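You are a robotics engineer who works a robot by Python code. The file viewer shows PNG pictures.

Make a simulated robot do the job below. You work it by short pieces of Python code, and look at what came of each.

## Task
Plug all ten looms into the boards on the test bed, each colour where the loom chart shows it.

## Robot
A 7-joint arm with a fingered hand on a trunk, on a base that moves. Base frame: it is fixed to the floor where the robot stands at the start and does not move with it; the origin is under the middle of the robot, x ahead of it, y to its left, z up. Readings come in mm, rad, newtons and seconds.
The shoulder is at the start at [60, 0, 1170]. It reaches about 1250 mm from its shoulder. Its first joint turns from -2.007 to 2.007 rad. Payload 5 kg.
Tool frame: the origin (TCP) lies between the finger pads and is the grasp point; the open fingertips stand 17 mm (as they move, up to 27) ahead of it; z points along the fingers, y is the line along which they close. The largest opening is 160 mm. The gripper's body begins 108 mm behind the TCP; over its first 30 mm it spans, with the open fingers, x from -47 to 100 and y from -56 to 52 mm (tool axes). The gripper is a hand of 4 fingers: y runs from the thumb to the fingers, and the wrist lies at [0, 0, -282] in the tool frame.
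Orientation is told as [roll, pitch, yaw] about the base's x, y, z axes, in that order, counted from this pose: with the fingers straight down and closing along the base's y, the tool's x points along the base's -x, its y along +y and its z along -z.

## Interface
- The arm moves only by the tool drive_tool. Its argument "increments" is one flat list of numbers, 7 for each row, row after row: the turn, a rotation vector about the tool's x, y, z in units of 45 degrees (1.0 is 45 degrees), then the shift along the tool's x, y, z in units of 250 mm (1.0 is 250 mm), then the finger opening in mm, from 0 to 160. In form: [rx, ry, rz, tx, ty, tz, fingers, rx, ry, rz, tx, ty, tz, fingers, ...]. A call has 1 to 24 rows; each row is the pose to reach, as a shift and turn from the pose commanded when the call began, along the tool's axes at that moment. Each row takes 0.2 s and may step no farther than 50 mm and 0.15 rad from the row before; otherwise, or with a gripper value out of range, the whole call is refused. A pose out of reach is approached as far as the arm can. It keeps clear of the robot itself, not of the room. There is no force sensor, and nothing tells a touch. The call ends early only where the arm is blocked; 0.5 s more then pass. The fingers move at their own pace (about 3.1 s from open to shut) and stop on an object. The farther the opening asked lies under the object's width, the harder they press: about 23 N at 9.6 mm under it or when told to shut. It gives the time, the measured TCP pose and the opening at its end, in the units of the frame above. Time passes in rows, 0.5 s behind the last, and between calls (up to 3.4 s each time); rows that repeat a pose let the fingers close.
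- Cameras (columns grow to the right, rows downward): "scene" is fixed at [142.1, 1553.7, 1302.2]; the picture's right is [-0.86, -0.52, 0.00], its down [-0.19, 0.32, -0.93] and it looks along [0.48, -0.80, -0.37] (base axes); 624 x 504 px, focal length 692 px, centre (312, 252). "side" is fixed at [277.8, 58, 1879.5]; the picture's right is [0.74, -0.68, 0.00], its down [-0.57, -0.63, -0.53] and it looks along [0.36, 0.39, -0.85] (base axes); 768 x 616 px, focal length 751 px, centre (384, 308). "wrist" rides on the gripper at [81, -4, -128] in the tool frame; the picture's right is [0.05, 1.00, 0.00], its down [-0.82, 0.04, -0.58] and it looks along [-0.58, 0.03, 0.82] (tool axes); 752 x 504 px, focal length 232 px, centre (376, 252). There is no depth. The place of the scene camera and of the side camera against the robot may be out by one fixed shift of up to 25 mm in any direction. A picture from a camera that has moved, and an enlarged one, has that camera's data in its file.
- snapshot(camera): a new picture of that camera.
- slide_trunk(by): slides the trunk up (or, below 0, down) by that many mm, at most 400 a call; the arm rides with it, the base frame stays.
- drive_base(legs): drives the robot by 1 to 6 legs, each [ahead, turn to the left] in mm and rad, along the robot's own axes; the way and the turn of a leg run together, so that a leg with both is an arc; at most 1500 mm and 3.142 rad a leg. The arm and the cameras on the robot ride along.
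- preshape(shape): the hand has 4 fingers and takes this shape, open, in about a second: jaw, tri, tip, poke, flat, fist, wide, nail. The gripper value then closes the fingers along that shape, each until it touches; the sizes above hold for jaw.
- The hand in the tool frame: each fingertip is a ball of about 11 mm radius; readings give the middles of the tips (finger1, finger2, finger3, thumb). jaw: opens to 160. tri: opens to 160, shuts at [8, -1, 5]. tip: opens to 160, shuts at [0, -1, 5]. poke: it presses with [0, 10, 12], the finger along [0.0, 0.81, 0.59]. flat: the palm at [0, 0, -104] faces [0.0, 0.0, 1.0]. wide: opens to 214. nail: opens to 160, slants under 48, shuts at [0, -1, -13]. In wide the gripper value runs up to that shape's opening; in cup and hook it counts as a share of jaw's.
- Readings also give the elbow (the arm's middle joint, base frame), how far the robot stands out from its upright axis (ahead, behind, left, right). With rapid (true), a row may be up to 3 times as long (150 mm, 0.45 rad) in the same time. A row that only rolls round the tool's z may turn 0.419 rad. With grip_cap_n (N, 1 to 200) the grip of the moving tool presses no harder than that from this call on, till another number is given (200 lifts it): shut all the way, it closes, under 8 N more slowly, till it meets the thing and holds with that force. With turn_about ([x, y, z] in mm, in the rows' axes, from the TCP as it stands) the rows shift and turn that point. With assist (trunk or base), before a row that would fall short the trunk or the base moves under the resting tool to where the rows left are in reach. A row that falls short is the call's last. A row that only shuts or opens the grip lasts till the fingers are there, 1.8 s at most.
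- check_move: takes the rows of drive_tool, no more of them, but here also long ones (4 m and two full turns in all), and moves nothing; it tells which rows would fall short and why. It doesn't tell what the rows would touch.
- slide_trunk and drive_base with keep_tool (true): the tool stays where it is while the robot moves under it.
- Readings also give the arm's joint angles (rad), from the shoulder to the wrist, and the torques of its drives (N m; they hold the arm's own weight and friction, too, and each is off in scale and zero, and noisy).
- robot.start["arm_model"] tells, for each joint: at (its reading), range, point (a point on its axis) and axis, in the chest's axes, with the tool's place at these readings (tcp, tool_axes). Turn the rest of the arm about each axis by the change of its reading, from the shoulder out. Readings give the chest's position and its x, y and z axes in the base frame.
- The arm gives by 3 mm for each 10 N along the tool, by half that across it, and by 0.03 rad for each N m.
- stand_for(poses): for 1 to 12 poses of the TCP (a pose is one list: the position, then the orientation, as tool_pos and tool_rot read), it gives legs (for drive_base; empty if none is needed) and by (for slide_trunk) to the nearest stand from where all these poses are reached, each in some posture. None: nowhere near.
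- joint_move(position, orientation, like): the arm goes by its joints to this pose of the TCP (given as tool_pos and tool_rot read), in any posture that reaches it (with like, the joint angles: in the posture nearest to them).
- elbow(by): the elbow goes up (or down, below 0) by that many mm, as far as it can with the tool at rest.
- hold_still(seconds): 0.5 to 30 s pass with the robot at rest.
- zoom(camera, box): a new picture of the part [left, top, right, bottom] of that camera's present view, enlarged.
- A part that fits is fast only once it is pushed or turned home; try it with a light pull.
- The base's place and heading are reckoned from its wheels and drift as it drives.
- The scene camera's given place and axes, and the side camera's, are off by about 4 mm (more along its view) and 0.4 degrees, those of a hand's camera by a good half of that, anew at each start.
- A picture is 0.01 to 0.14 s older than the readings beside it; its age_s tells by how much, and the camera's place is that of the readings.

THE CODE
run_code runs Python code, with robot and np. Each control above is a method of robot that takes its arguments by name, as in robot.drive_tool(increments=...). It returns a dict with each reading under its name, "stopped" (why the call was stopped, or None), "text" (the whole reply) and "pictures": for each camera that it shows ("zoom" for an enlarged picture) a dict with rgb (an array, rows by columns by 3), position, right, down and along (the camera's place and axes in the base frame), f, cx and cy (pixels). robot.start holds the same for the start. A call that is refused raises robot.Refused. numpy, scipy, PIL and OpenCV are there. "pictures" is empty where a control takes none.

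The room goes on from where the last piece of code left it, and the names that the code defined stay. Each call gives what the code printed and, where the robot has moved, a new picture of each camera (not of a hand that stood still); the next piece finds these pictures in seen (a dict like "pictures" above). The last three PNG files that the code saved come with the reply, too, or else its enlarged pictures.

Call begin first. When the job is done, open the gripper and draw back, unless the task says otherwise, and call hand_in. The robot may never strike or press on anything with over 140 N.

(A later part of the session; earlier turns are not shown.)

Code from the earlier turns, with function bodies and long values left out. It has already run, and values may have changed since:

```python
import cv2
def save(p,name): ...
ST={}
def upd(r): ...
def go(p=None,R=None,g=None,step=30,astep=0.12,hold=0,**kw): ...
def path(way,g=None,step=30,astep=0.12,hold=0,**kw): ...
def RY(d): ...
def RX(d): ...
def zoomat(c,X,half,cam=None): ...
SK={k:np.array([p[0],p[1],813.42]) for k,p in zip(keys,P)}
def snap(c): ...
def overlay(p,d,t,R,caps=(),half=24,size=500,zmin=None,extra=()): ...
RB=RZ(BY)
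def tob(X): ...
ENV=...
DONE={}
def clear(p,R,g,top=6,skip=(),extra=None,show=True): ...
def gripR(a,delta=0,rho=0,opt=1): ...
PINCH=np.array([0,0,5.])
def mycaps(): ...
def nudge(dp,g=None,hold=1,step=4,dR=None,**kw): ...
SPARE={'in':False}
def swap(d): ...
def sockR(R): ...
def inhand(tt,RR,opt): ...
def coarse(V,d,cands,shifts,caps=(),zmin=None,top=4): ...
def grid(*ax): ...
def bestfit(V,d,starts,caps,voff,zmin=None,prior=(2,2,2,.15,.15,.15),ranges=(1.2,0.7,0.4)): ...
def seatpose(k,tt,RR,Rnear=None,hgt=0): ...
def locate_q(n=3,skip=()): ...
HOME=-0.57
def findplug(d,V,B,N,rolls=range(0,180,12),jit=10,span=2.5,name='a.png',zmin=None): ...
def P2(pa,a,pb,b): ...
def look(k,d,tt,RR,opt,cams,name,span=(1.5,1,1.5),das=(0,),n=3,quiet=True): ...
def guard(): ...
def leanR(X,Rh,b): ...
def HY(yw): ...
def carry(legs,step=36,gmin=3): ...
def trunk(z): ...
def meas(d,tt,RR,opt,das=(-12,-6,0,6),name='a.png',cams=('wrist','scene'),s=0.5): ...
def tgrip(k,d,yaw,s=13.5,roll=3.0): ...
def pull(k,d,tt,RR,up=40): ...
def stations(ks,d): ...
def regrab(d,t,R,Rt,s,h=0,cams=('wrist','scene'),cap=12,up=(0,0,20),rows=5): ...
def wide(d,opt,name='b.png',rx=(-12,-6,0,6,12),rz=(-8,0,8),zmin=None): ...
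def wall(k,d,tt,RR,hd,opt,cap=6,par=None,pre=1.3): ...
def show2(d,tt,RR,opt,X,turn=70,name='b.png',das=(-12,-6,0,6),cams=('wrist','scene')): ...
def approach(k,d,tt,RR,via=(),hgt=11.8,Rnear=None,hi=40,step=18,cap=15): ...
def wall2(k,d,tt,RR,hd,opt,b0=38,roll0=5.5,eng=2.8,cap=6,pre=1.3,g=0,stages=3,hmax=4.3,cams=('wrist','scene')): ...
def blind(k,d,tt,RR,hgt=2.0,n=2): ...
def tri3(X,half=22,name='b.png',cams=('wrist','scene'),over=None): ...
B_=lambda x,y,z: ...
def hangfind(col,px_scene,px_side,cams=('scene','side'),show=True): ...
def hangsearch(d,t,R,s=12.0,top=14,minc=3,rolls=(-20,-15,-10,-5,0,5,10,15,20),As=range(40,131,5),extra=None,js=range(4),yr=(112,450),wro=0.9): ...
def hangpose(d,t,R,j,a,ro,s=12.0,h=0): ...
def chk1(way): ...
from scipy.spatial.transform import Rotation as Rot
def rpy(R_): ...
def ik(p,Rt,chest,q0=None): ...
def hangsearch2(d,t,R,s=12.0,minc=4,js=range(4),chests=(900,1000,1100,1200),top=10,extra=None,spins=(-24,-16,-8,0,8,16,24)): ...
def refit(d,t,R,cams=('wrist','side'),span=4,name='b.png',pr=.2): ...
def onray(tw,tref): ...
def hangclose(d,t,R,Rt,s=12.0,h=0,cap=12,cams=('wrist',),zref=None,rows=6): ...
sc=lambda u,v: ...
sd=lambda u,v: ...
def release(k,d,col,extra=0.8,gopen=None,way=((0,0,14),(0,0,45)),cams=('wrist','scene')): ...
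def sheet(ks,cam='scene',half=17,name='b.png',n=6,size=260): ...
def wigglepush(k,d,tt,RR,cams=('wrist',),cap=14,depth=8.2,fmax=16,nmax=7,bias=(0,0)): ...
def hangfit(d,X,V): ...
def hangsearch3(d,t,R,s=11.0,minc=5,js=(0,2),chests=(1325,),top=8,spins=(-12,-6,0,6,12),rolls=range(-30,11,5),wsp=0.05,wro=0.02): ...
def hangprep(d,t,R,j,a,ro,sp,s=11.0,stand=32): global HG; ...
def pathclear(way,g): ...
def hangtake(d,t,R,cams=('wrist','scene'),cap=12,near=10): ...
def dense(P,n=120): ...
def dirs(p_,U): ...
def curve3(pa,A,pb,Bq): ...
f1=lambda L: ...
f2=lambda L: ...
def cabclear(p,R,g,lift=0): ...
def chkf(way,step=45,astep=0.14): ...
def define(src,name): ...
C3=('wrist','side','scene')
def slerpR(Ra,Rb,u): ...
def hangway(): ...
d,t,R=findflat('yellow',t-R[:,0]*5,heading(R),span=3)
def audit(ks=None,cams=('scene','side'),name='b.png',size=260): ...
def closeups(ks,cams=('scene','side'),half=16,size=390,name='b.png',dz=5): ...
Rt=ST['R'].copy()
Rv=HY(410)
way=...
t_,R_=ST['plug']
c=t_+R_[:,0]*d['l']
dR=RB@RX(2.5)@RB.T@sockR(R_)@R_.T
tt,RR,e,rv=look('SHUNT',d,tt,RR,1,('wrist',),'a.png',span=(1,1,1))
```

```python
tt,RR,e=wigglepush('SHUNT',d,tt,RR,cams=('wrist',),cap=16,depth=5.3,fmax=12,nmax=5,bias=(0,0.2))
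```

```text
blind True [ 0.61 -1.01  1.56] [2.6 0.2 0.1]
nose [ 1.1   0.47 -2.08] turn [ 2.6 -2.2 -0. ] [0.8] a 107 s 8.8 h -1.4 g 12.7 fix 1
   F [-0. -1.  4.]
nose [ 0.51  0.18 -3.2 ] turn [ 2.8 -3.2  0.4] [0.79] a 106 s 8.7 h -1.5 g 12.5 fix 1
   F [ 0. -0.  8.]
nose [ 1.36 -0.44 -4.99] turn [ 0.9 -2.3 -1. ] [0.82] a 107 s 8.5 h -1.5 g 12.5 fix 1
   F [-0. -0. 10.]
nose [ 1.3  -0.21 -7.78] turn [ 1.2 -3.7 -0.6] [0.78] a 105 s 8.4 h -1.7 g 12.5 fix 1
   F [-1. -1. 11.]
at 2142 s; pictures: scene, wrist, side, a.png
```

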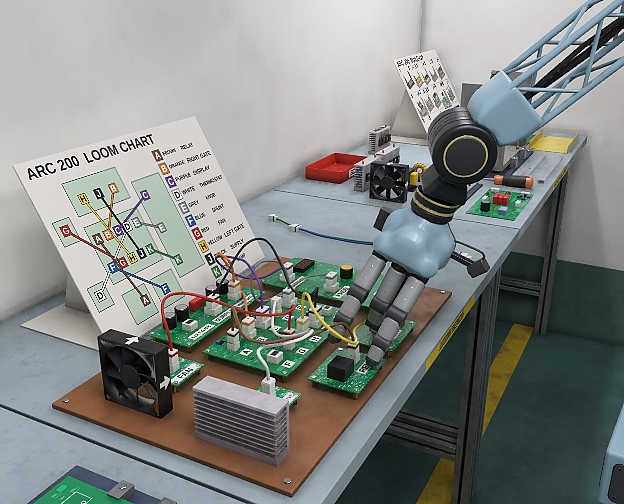

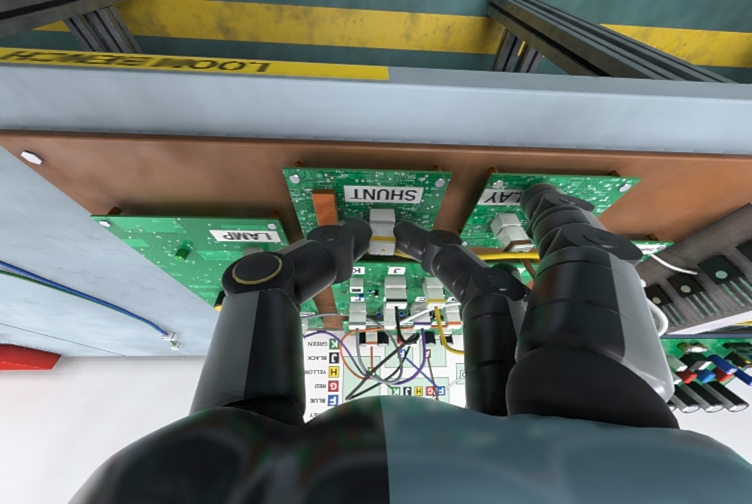

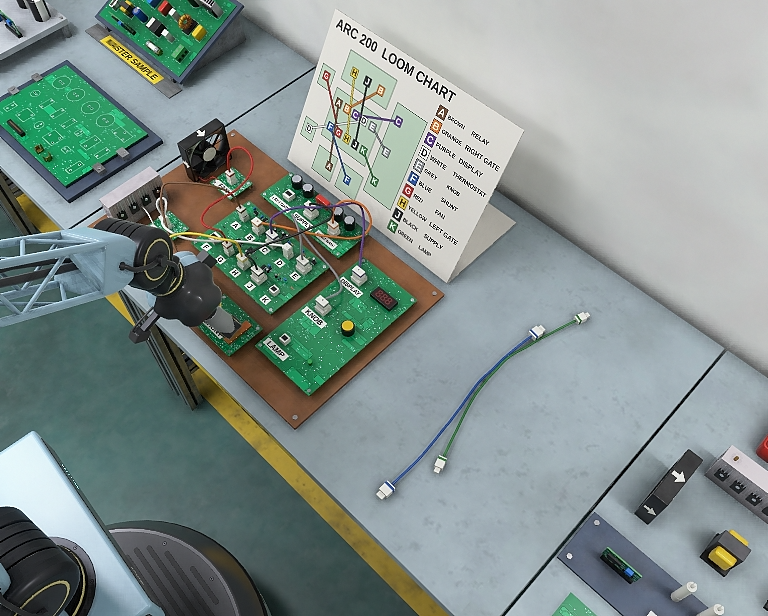

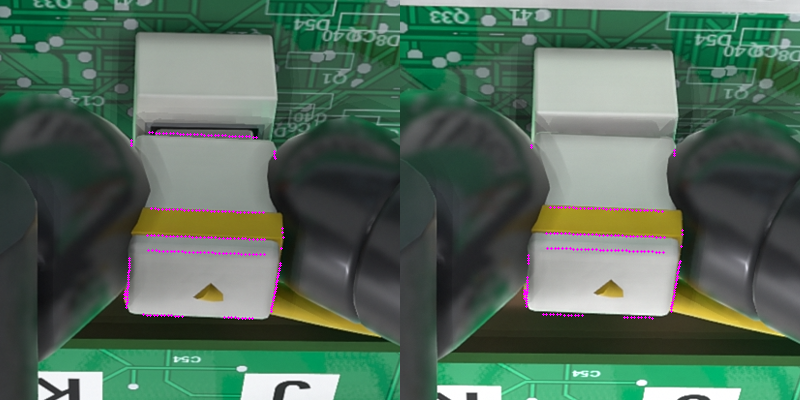

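```python
ST['plug']=(SK['SHUNT']+[0,0,HOME],sockR(ST['plug'][1]))
r=release('SHUNT',d,'yellow',extra=0,gopen=d['W']+6,way=((0,0,14),(-4,-5,45),(-4,-15,95)),cams=('wrist','scene')); DONE.pop('SHUNT')
go(B_(-160,-90,975),HY(364),step=20); print(ST['q'])
V=[zoomat(c,SK['RELAY']+[30,0,25],90) for c in ('scene','side')]
save(np.hstack([cv2.resize(p['rgb'],(780,628)) for p in V]),'b.png')
```

```text
unload [-1. -1.  4.]
SHUNT shoulder [ 0.56 -0.24 -0.39] turn [-1.8 -0.4  0.8] [0.34, 0.7]
[-0.14 -0.05  0.14  1.95  0.07  1.22 -1.41]
at 2151 s; pictures: scene, wrist, side, a.png, b.png
```

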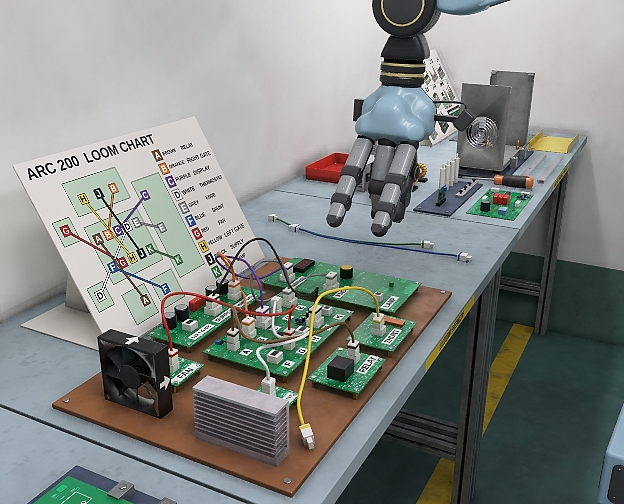

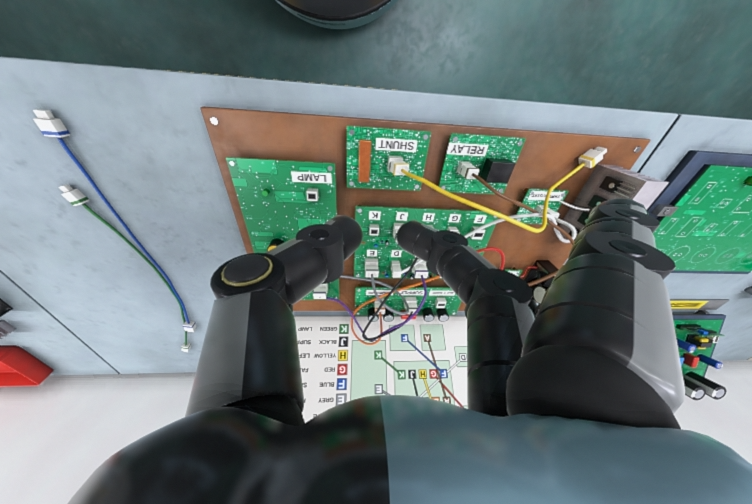

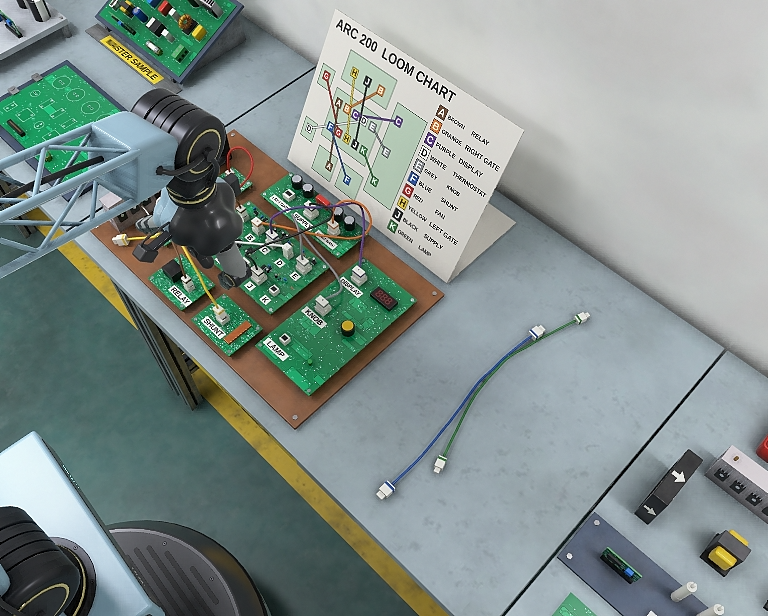

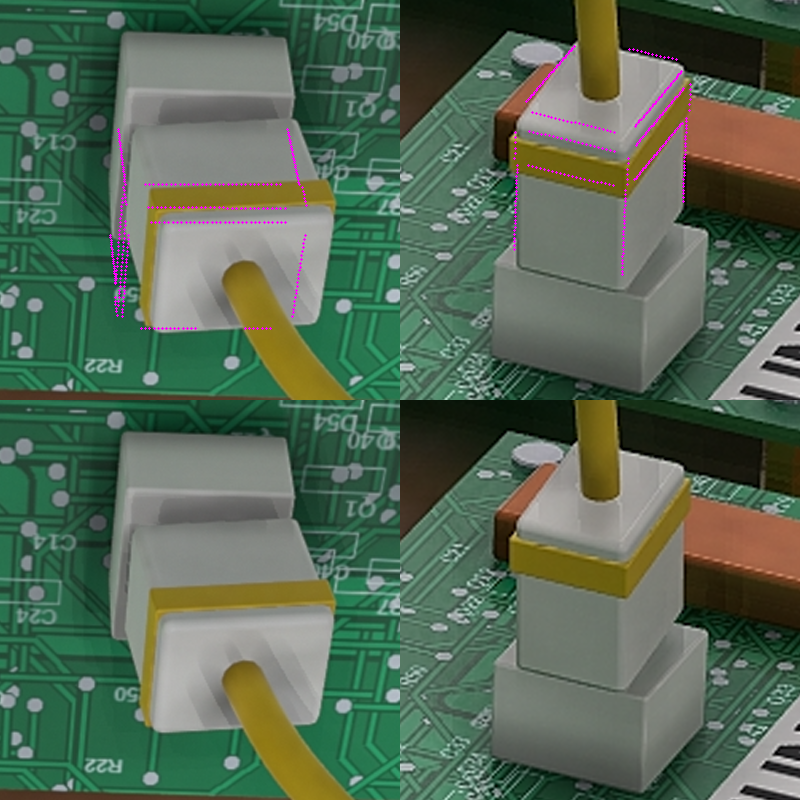

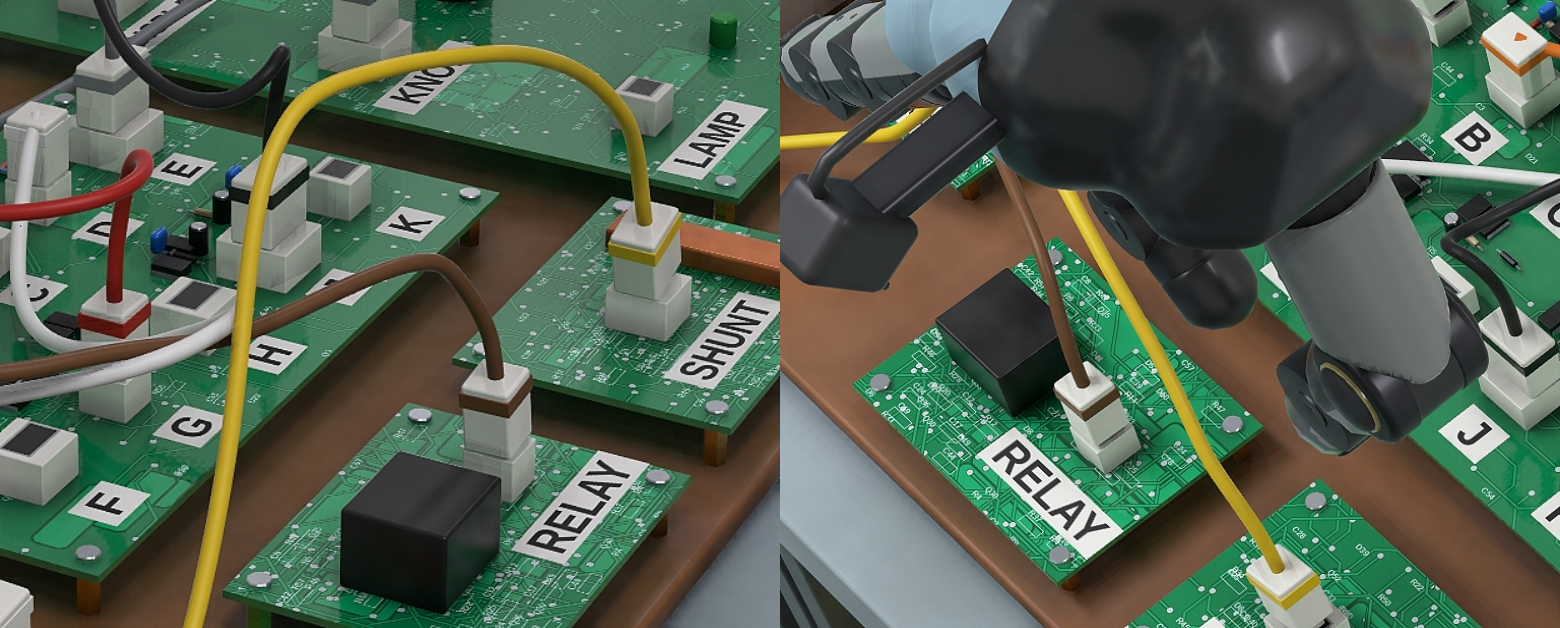

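```python
DONE.pop('H',None)
go(B_(-130,-230,1000),HY(300),step=25)
X,V=hangfind('yellow',(308,436),(120,240)); 
AU=audit(['RELAY','A','G','J','THERMO','D'],name='a.png')
```

```text
[-185.93  205.02  799.83]
RELAY    brown   [-0.08 -0.07 -0.94] [-1.5  3.7  1.2] [0.67, 0.52]
A        brown   [ 0.67 -0.86  0.7 ] [-5.  -4.  -1.1] [0.87, 0.21]
G        red     [-0.01  0.03 -0.28] [ 0.2 -0.4  0.5] [0.76, 0.91]
J        black   [ 0.06  0.13 -0.27] [-0.2 -0.8 -0.9] [0.84, 0]
THERMO   white   [-0.57  0.74  0.63] [ 0.   0.2 -0.7] [0.45, 0.24]
D        white   [-0.45  0.71  0.13] [ 0.5  0.3 -0.8] [0.78, 0.06]
at 2154 s; pictures: scene, wrist, side, b.png, a.png
```

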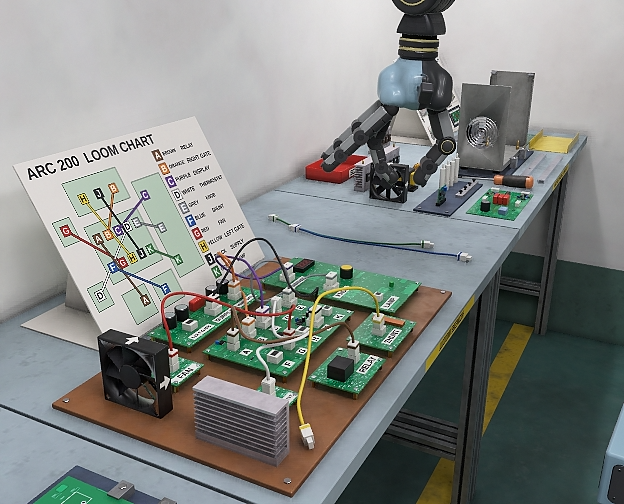

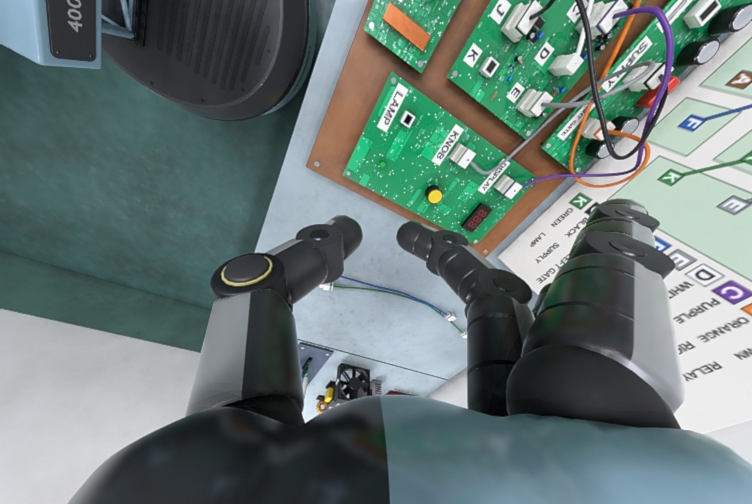

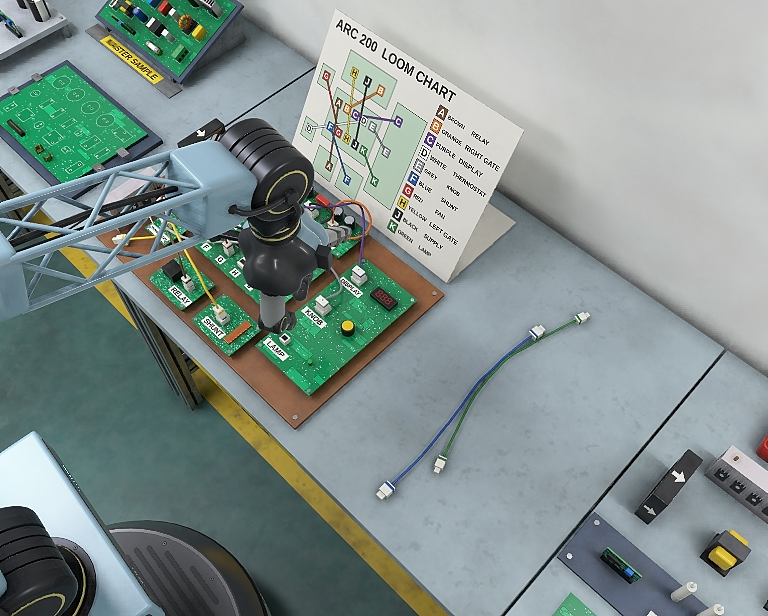

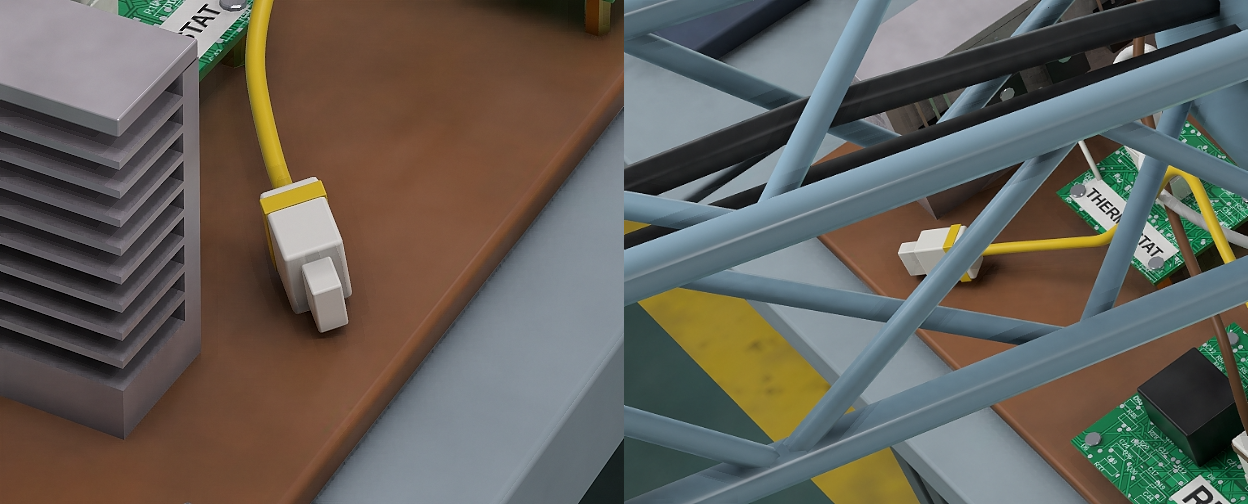

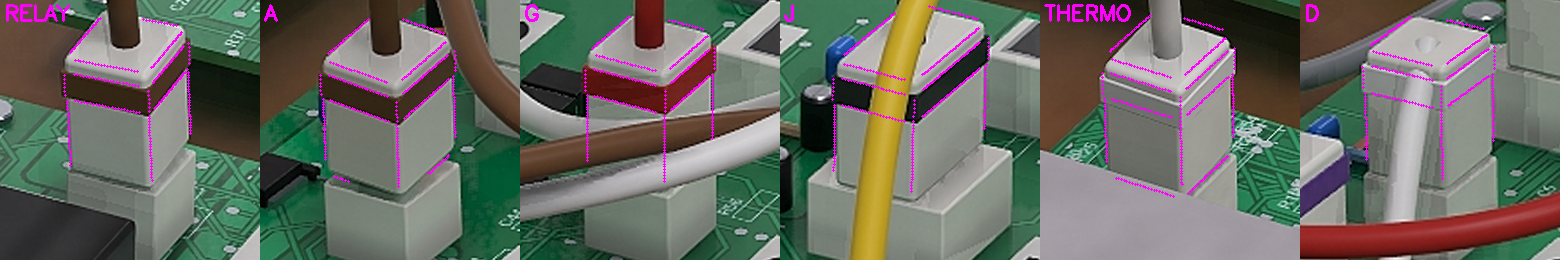

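```python
go(B_(-120,-380,1020),HY(290),step=30)
print({k:v for k,v in ENV.items() if k in ('sink','heat','hs','fan','bed','table','relay') or 'sink' in k}); print(list(ENV))
X=P2(snap('scene'),(308,436),snap('side'),(120,240)); V=[zoomat(c_,X,26) for c_ in ('scene','side')]
n0=RB@np.array([-0.7,0.7,-0.15]); t,R=findplug(d,V,X-n0*12,X+n0*14,jit=6,span=3); print(tob(t),RB.T@R)
```

```text
{'table': (-243, 390, -1500, 1500, 740, 780.2), 'bed': (-209, 141, -286, 284, 780, 788.2), 'fan': (-5, 88, 221, 248, 788, 880), 'hs': (-174, -63, 227, 257, 788, 858), 'relay': (-177, -147, 58, 88, 803, 824)}
['table', 'bed', 'dispb', 'mainb', 'supb', 'relb', 'shb', 'fanb', 'thb', 'fan', 'hs', 'relay', 'knob', 'disp', 'shunt', 'mid', 'far', 'led', 'loosefan', 'plate', 'hs2', 'posts', 'wall', 'sA', 'sB', 'sC', 'sD', 'sE', 'sF', 'sG', 'sH', 'sJ', 'sK', 'sRELAY', 'sSHUNT', 'sLAMP', 'sKNOB', 'sDISPLAY', 'sRGATE', 'sSUPPLY', 'sLGATE', 'sFAN', 'sTHERMO', 'cap-70', 'cap-46', 'cap46', 'cap70', 'redcap']
bed [-189.06  208.47  797.23] heading 138 slant 10 roll -78 [0.7, 0.52]
[-189.06  208.47  797.23] [[-0.69 -0.02 -0.73]
 [ 0.71 -0.27 -0.66]
 [-0.18 -0.96  0.2 ]]
at 2155 s; pictures: scene, wrist, side, a.png
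```

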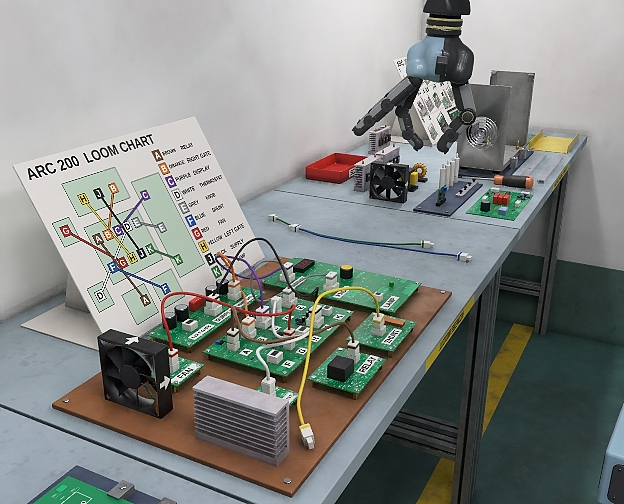

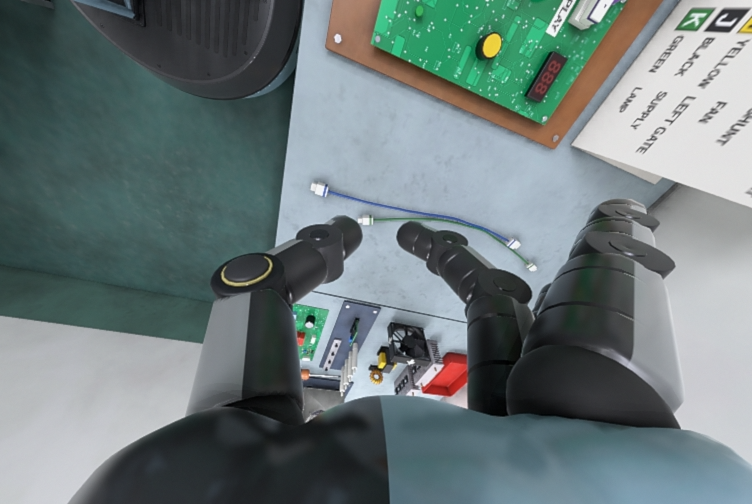

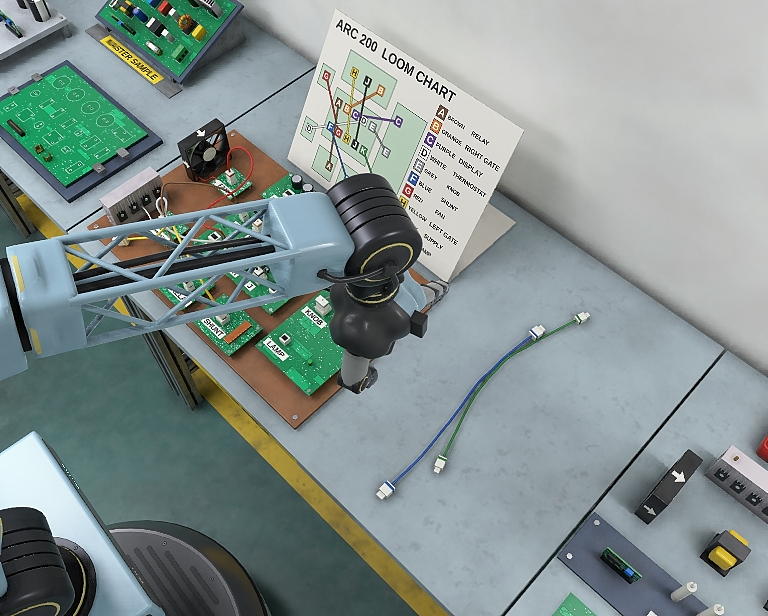

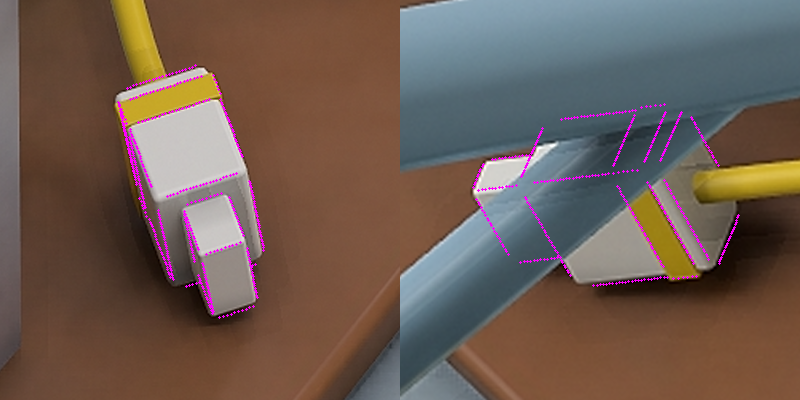

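```python
carry([[(B_(-150,-230,1000),370)],[(B_(-165,-130,985),440)]],step=30,gmin=0); trunk(950)
dt=swap(d); p,Rt,t,Q=tgrip('SHUNT',dt,450,13); SPARE['in']=False
way=[(p+RB@[0,-50,110],Rt),(p+RB@[0,-28,40],Rt)]; print(chk1(way+[(p,Rt)]),pathclear(way,dt['W']+9))
path(way,g=dt['W']+9,step=16,hold=1); print(ST['q']); locate_q(3,skip=('SHUNT',))
V=[zoomat(c_,SK['SHUNT']+[0,0,8],30) for c_ in ('wrist','scene')]
cands=[(SK['SHUNT']+RB@[0,y_,0.5],RB@RX(ax)@RY(ay)@RB.T@Q) for ax in (-10,-5,0) for ay in (-3,0,3) for y_ in (0,0.8)]
st=coarse(V,dt,cands,grid((1,0.5),(1,0.5),(1.5,0.5)),mycaps(),813.7,top=4)
t1,R1,q,OF=bestfit(V,dt,st,mycaps(),[0.2,0.08],813.7,prior=(2,1,1,.15,.15,.15),ranges=(0.7,0.4))
print((t1-SK['SHUNT'])@RB,np.degrees(Rot.from_matrix(R1@Q.T).as_rotvec()@RB).round(1),q)
save(np.hstack([overlay(p_,dt,t1+of,R1,size=400,half=20,caps=mycaps(),zmin=813.7) for p_,of in zip(V,OF)]),'a.png')
```

```text
g 20.7 g 20.7 trunk None 949.0 [-0.05  0.02  0.18  2.05  0.01  1.12 -2.76]
every row is in reach (42.3, 'shunt', 'tnail')
[-0.15  0.16  0.17  2.16 -0.02  0.87 -2.88]
[0.15 1.29 1.74] [-14.   -2.1  -0.5] [0.82, 0.79]
at 2165 s; pictures: scene, wrist, side, a.png
```

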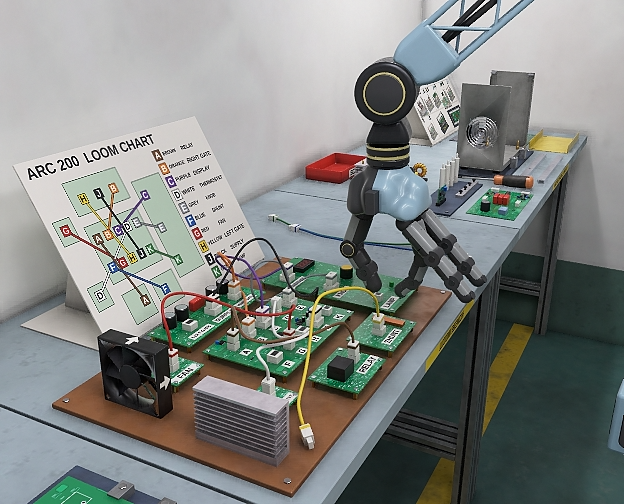

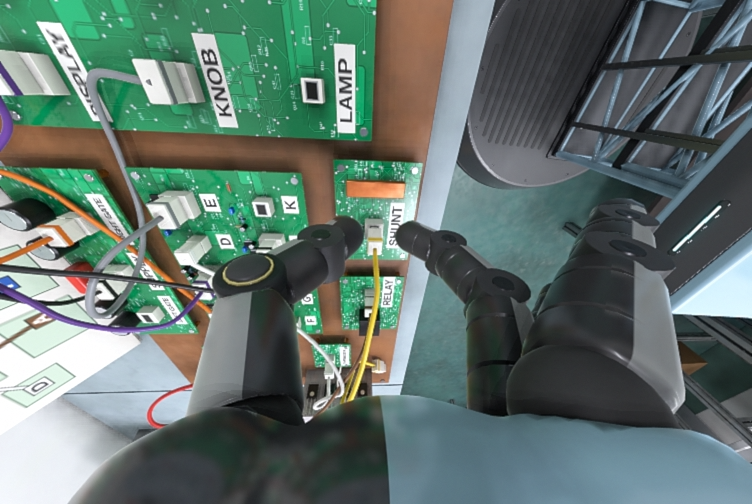

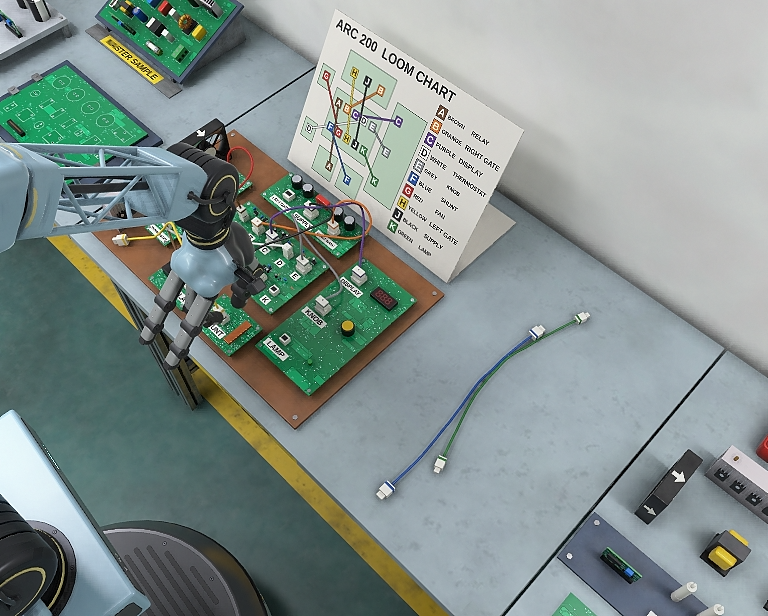

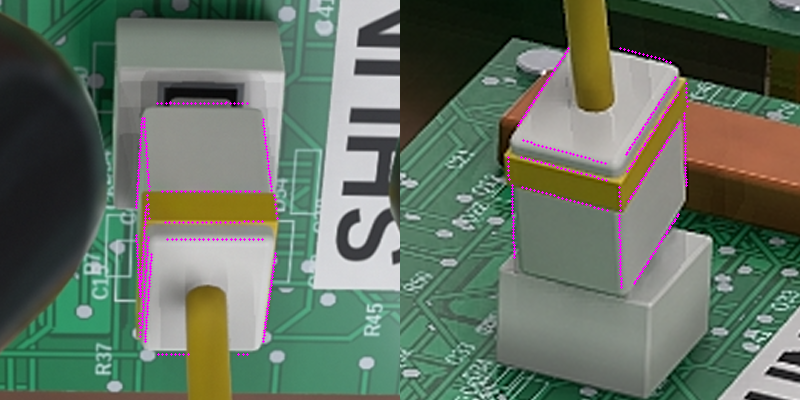

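```python
Rt1=R1@gripR(90,0,0,1)@RX(-3); p1=t1-R1[:,0]*13.0-Rt1@PINCH; clear(p1,Rt1,dt['W']+9,top=3)
way=[(p1+RB@[0,-12,25],Rt1),(p1+[0,0,12],Rt1)]; print(chk1(way+[(p1,Rt1)]))
path(way,step=8,astep=0.08,hold=1); locate_q(3,skip=('SHUNT',)); w=snap('wrist'); ow=w['tp']-ST['p']; print(ow)
go(p1-ow,Rt1,step=4,hold=1); w=snap('wrist')
tt,RR=Rt1.T@(t1-p1),Rt1.T@R1
nudge([0,0,0],g=0,hold=4,grip_cap_n=15); SPARE['in']=True; print('closed',ST['r']['grip_width'])
pe,Re=seatpose('SHUNT',tt,RR,hgt=2.0); go(pe-ow,Re,step=1.5,astep=0.04,hold=1)
tt,RR=pull('SHUNT',dt,tt,RR); print(inhand(tt,RR,1),ST['r']['fingertips'],ST['q'])
```

```text
[(8.5, 'sSHUNT', 'ftip'), (8.8, 'sSHUNT', 'ttip'), (9.7, 'sSHUNT', 'fnail')]
every row is in reach
[-0.04  0.19  0.78]
closed 5.7
pull F 2 g 5.6
bed [-164.01  -59.15  856.56] n [ 0.   -0.04 -1.  ] [0.81, 0.79] a=92.0 pinch [-12.65  -0.45  -0.94] y [-0.06  1.   -0.02] g 5.6
(np.float64(92.02157722413183), array([-12.65,  -0.45,  -0.94])) [[29.5, 94.5, 5.0], [0.5, 13.4, 5.8], [-29.9, 94.9, 3.8], [-0.1, -15.7, 3.9]] [-0.15  0.18  0.24  2.14 -0.04  0.88 -2.8 ]
at 2175 s; pictures: scene, wrist, side, b.png
```

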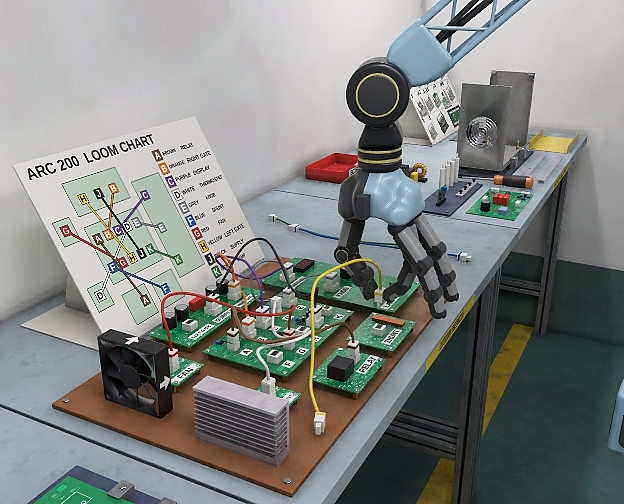

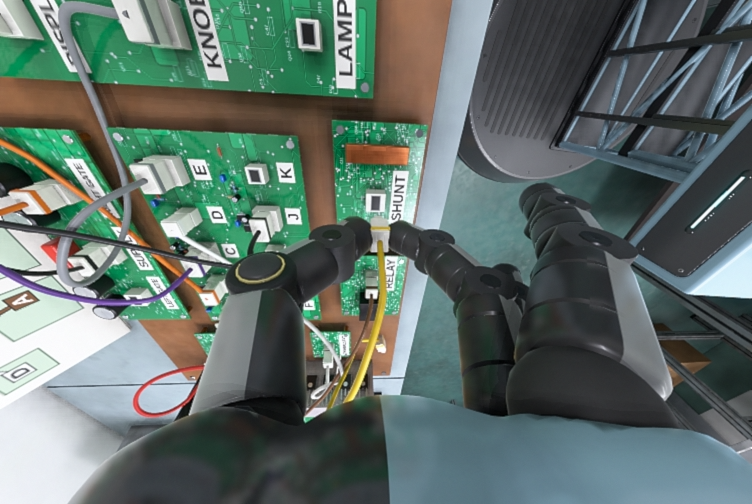

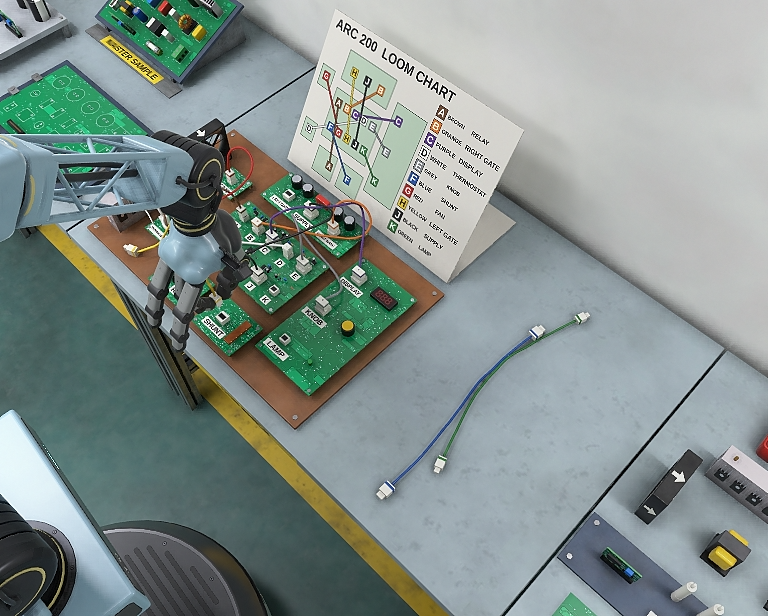

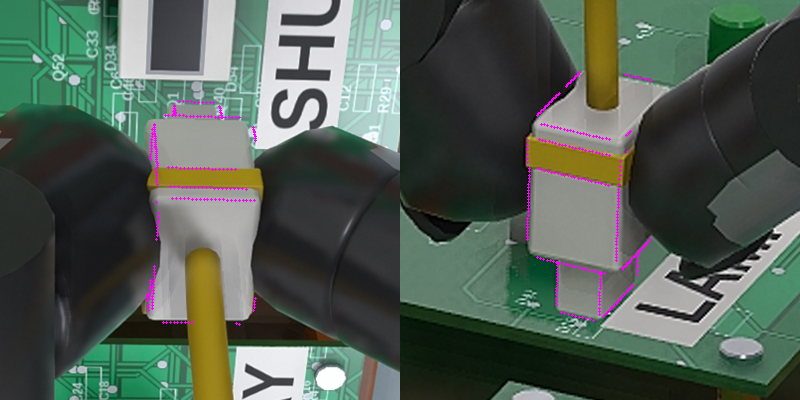

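```python
nudge([0,0,0],g=4.0,hold=1)
carry([[(B_(-175,-20,950),450),(B_(-190,50,1050),450),(B_(-195,70,1150),450),(B_(-195,60,1200),450)]],step=24,gmin=1); print(ST['q'])
upd(robot.hold_still(seconds=1.5))
carry([[(B_(-195,0,1200),370)],[(B_(-200,-10,1200),290)],[(B_(-205,-10,1190),228)]],step=22,gmin=1)
upd(robot.hold_still(seconds=2.5)); print(ST['q'])
```

```text
g 6.5 [-0.27  0.01  0.35  1.58  0.02  1.58 -2.54]
g 6.5 g 6.5 g 6.5 [-0.04 -0.11  0.44  1.72  0.01  1.5   1.19]
at 2192 s; pictures: scene, wrist, side
```

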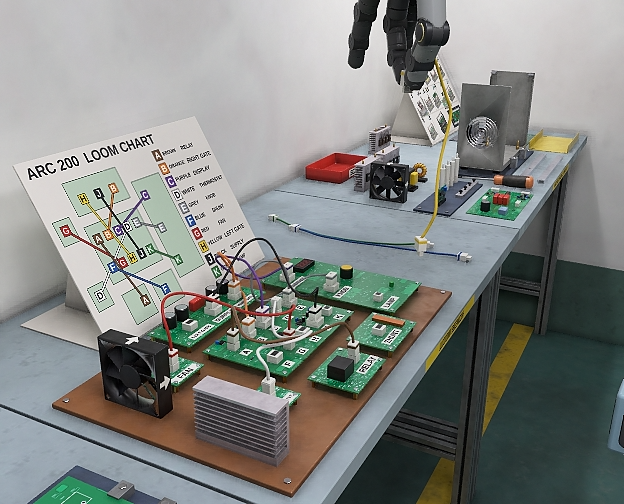

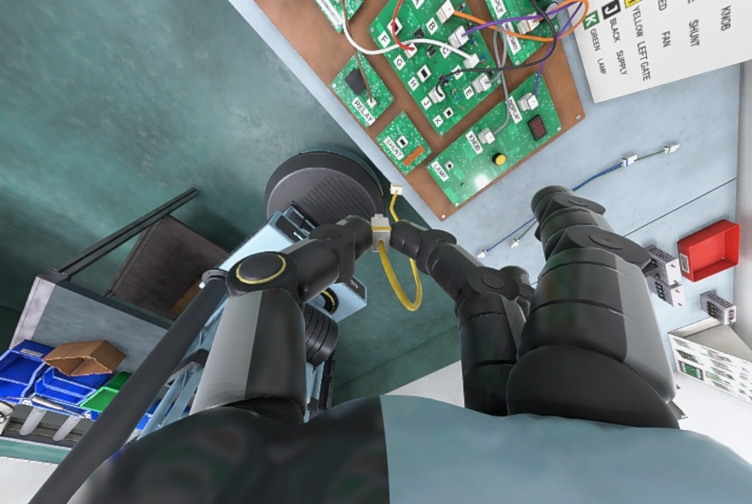

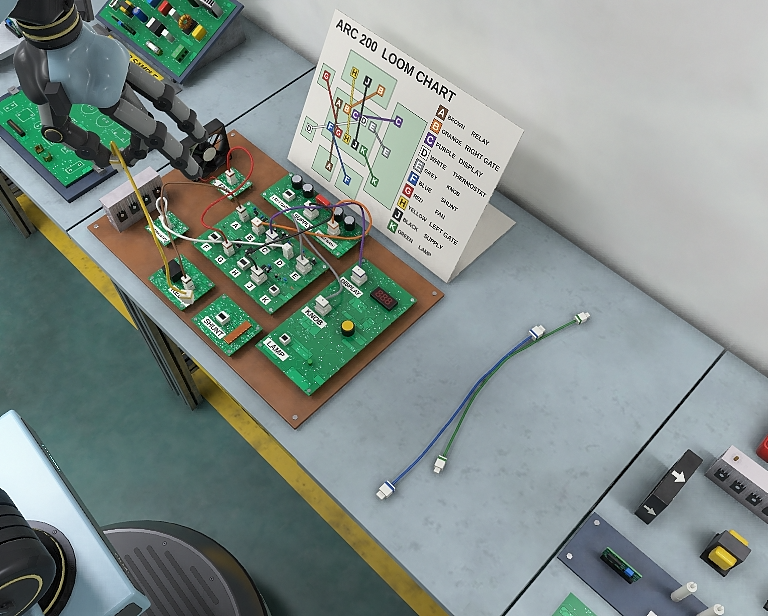

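```python
X,V=hangfind('yellow',(423,244),(186,298))
Rl=RB@RY(10)@RB.T@HY(228); y=0
way=[(B_(-245,y,1150),Rl),(B_(-250,y,1090),Rl),(B_(-250,y,990),Rl)]
print(chk1(way)); path(way,step=16,hold=4); print(ST['q'],ST['r']['grip_width'])
```

```text
[-216.11  -78.8   946.95]
every row is in reach
[-0.08 -0.01  0.47  2.07  0.04  1.22  1.25] 5.8
at 2196 s; pictures: scene, wrist, side, b.png
```

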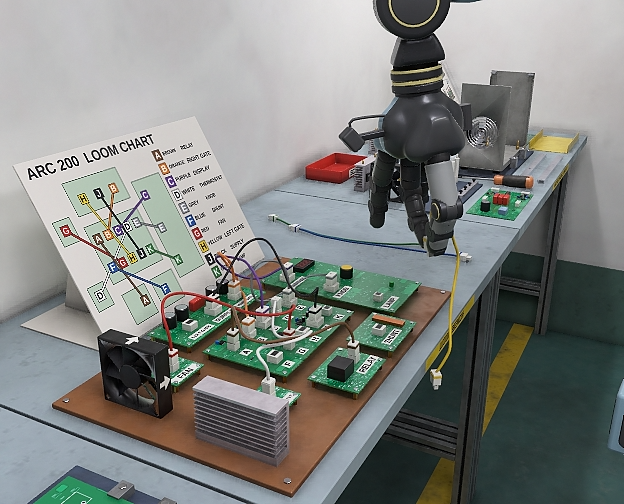

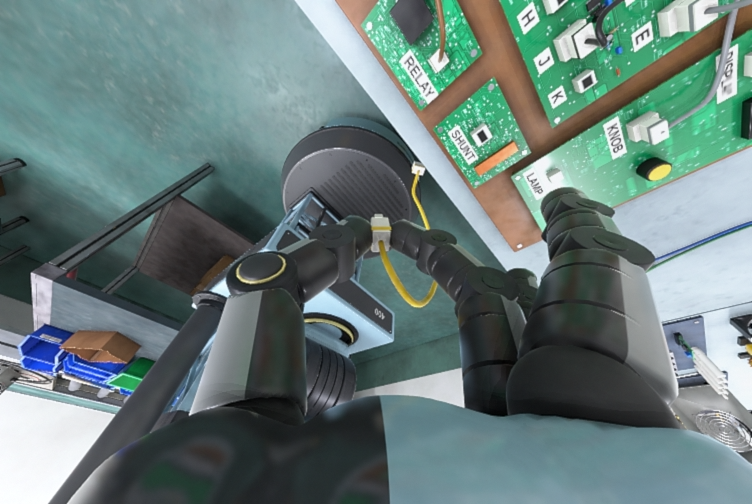

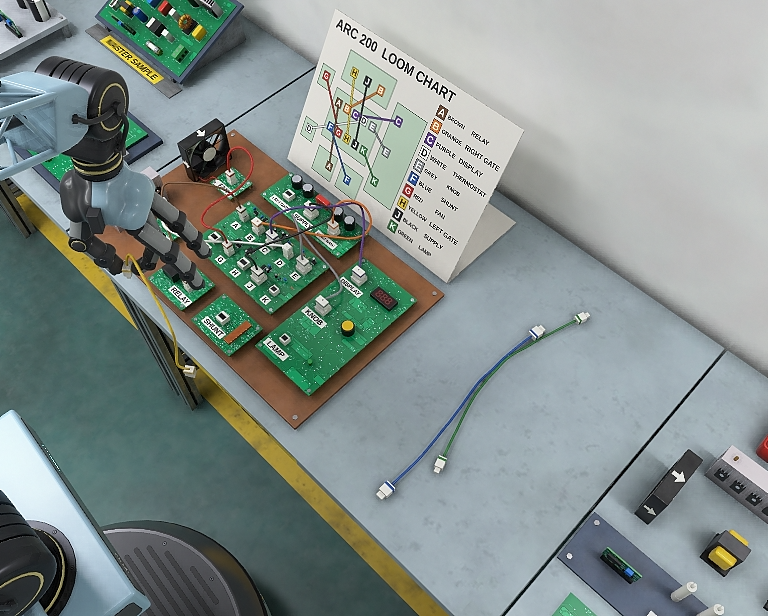

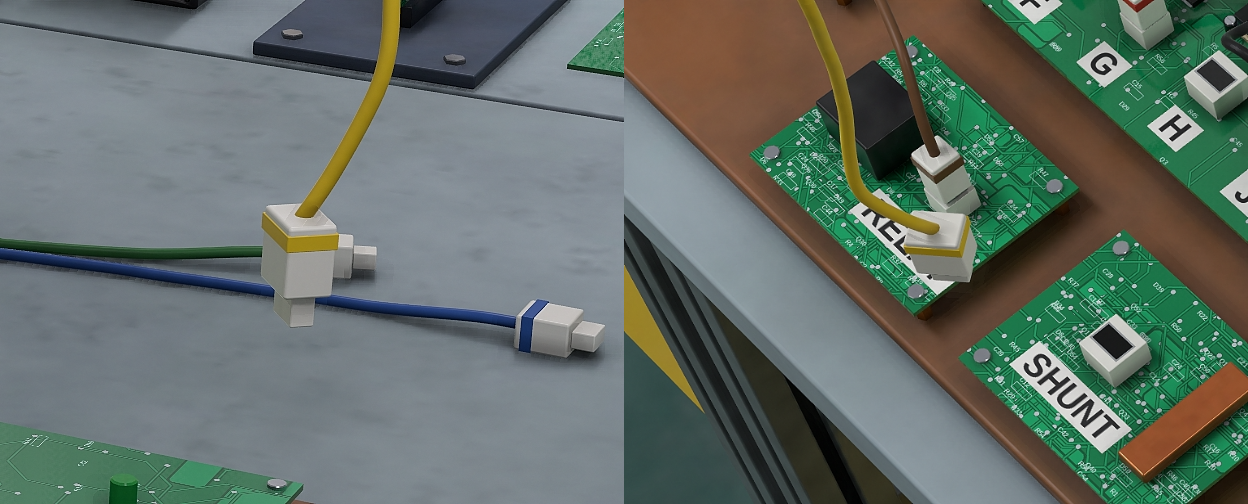

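```python
way=[(B_(-235,5,965),RB@RY(8)@RB.T@HY(232)),(B_(-185,10,945),HY(248)),(B_(-120,5,925),HY(268))]
print(chk1(way)); path(way,step=14,hold=1)
approach('H',dt,tt,RR,via=[(B_(-95,0,895),None),(B_(-85,0,872),None)],hgt=12,hi=18,step=10)
print(ST['q'])
tt,RR,e,rv=look('H',dt,tt,RR,1,C3,'a.png',span=(2.5,1.5,2.5),das=(-4,0,4))
tri3(SK['H']+[0,-10,22],half=70,cams=('scene','side'));
```

```text
every row is in reach
seat clear [(6.2, 'mid', 'ftip'), (6.9, 'mid', 'fnail'), (8.2, 'pB', 'sp30'), (8.3, 'mainb', 'tnail')]
[-0.1   0.38  0.43  1.96 -0.29  0.81  0.6 ]
nose [-0.11  2.67  3.4 ] turn [ 6.8  1.7 -0.6] [0.82, 0.77, 0.81] a 99 s 12.8 h -0.8 g 5.9 fix 1
at 2204 s; pictures: scene, wrist, side, a.png, b.png
```

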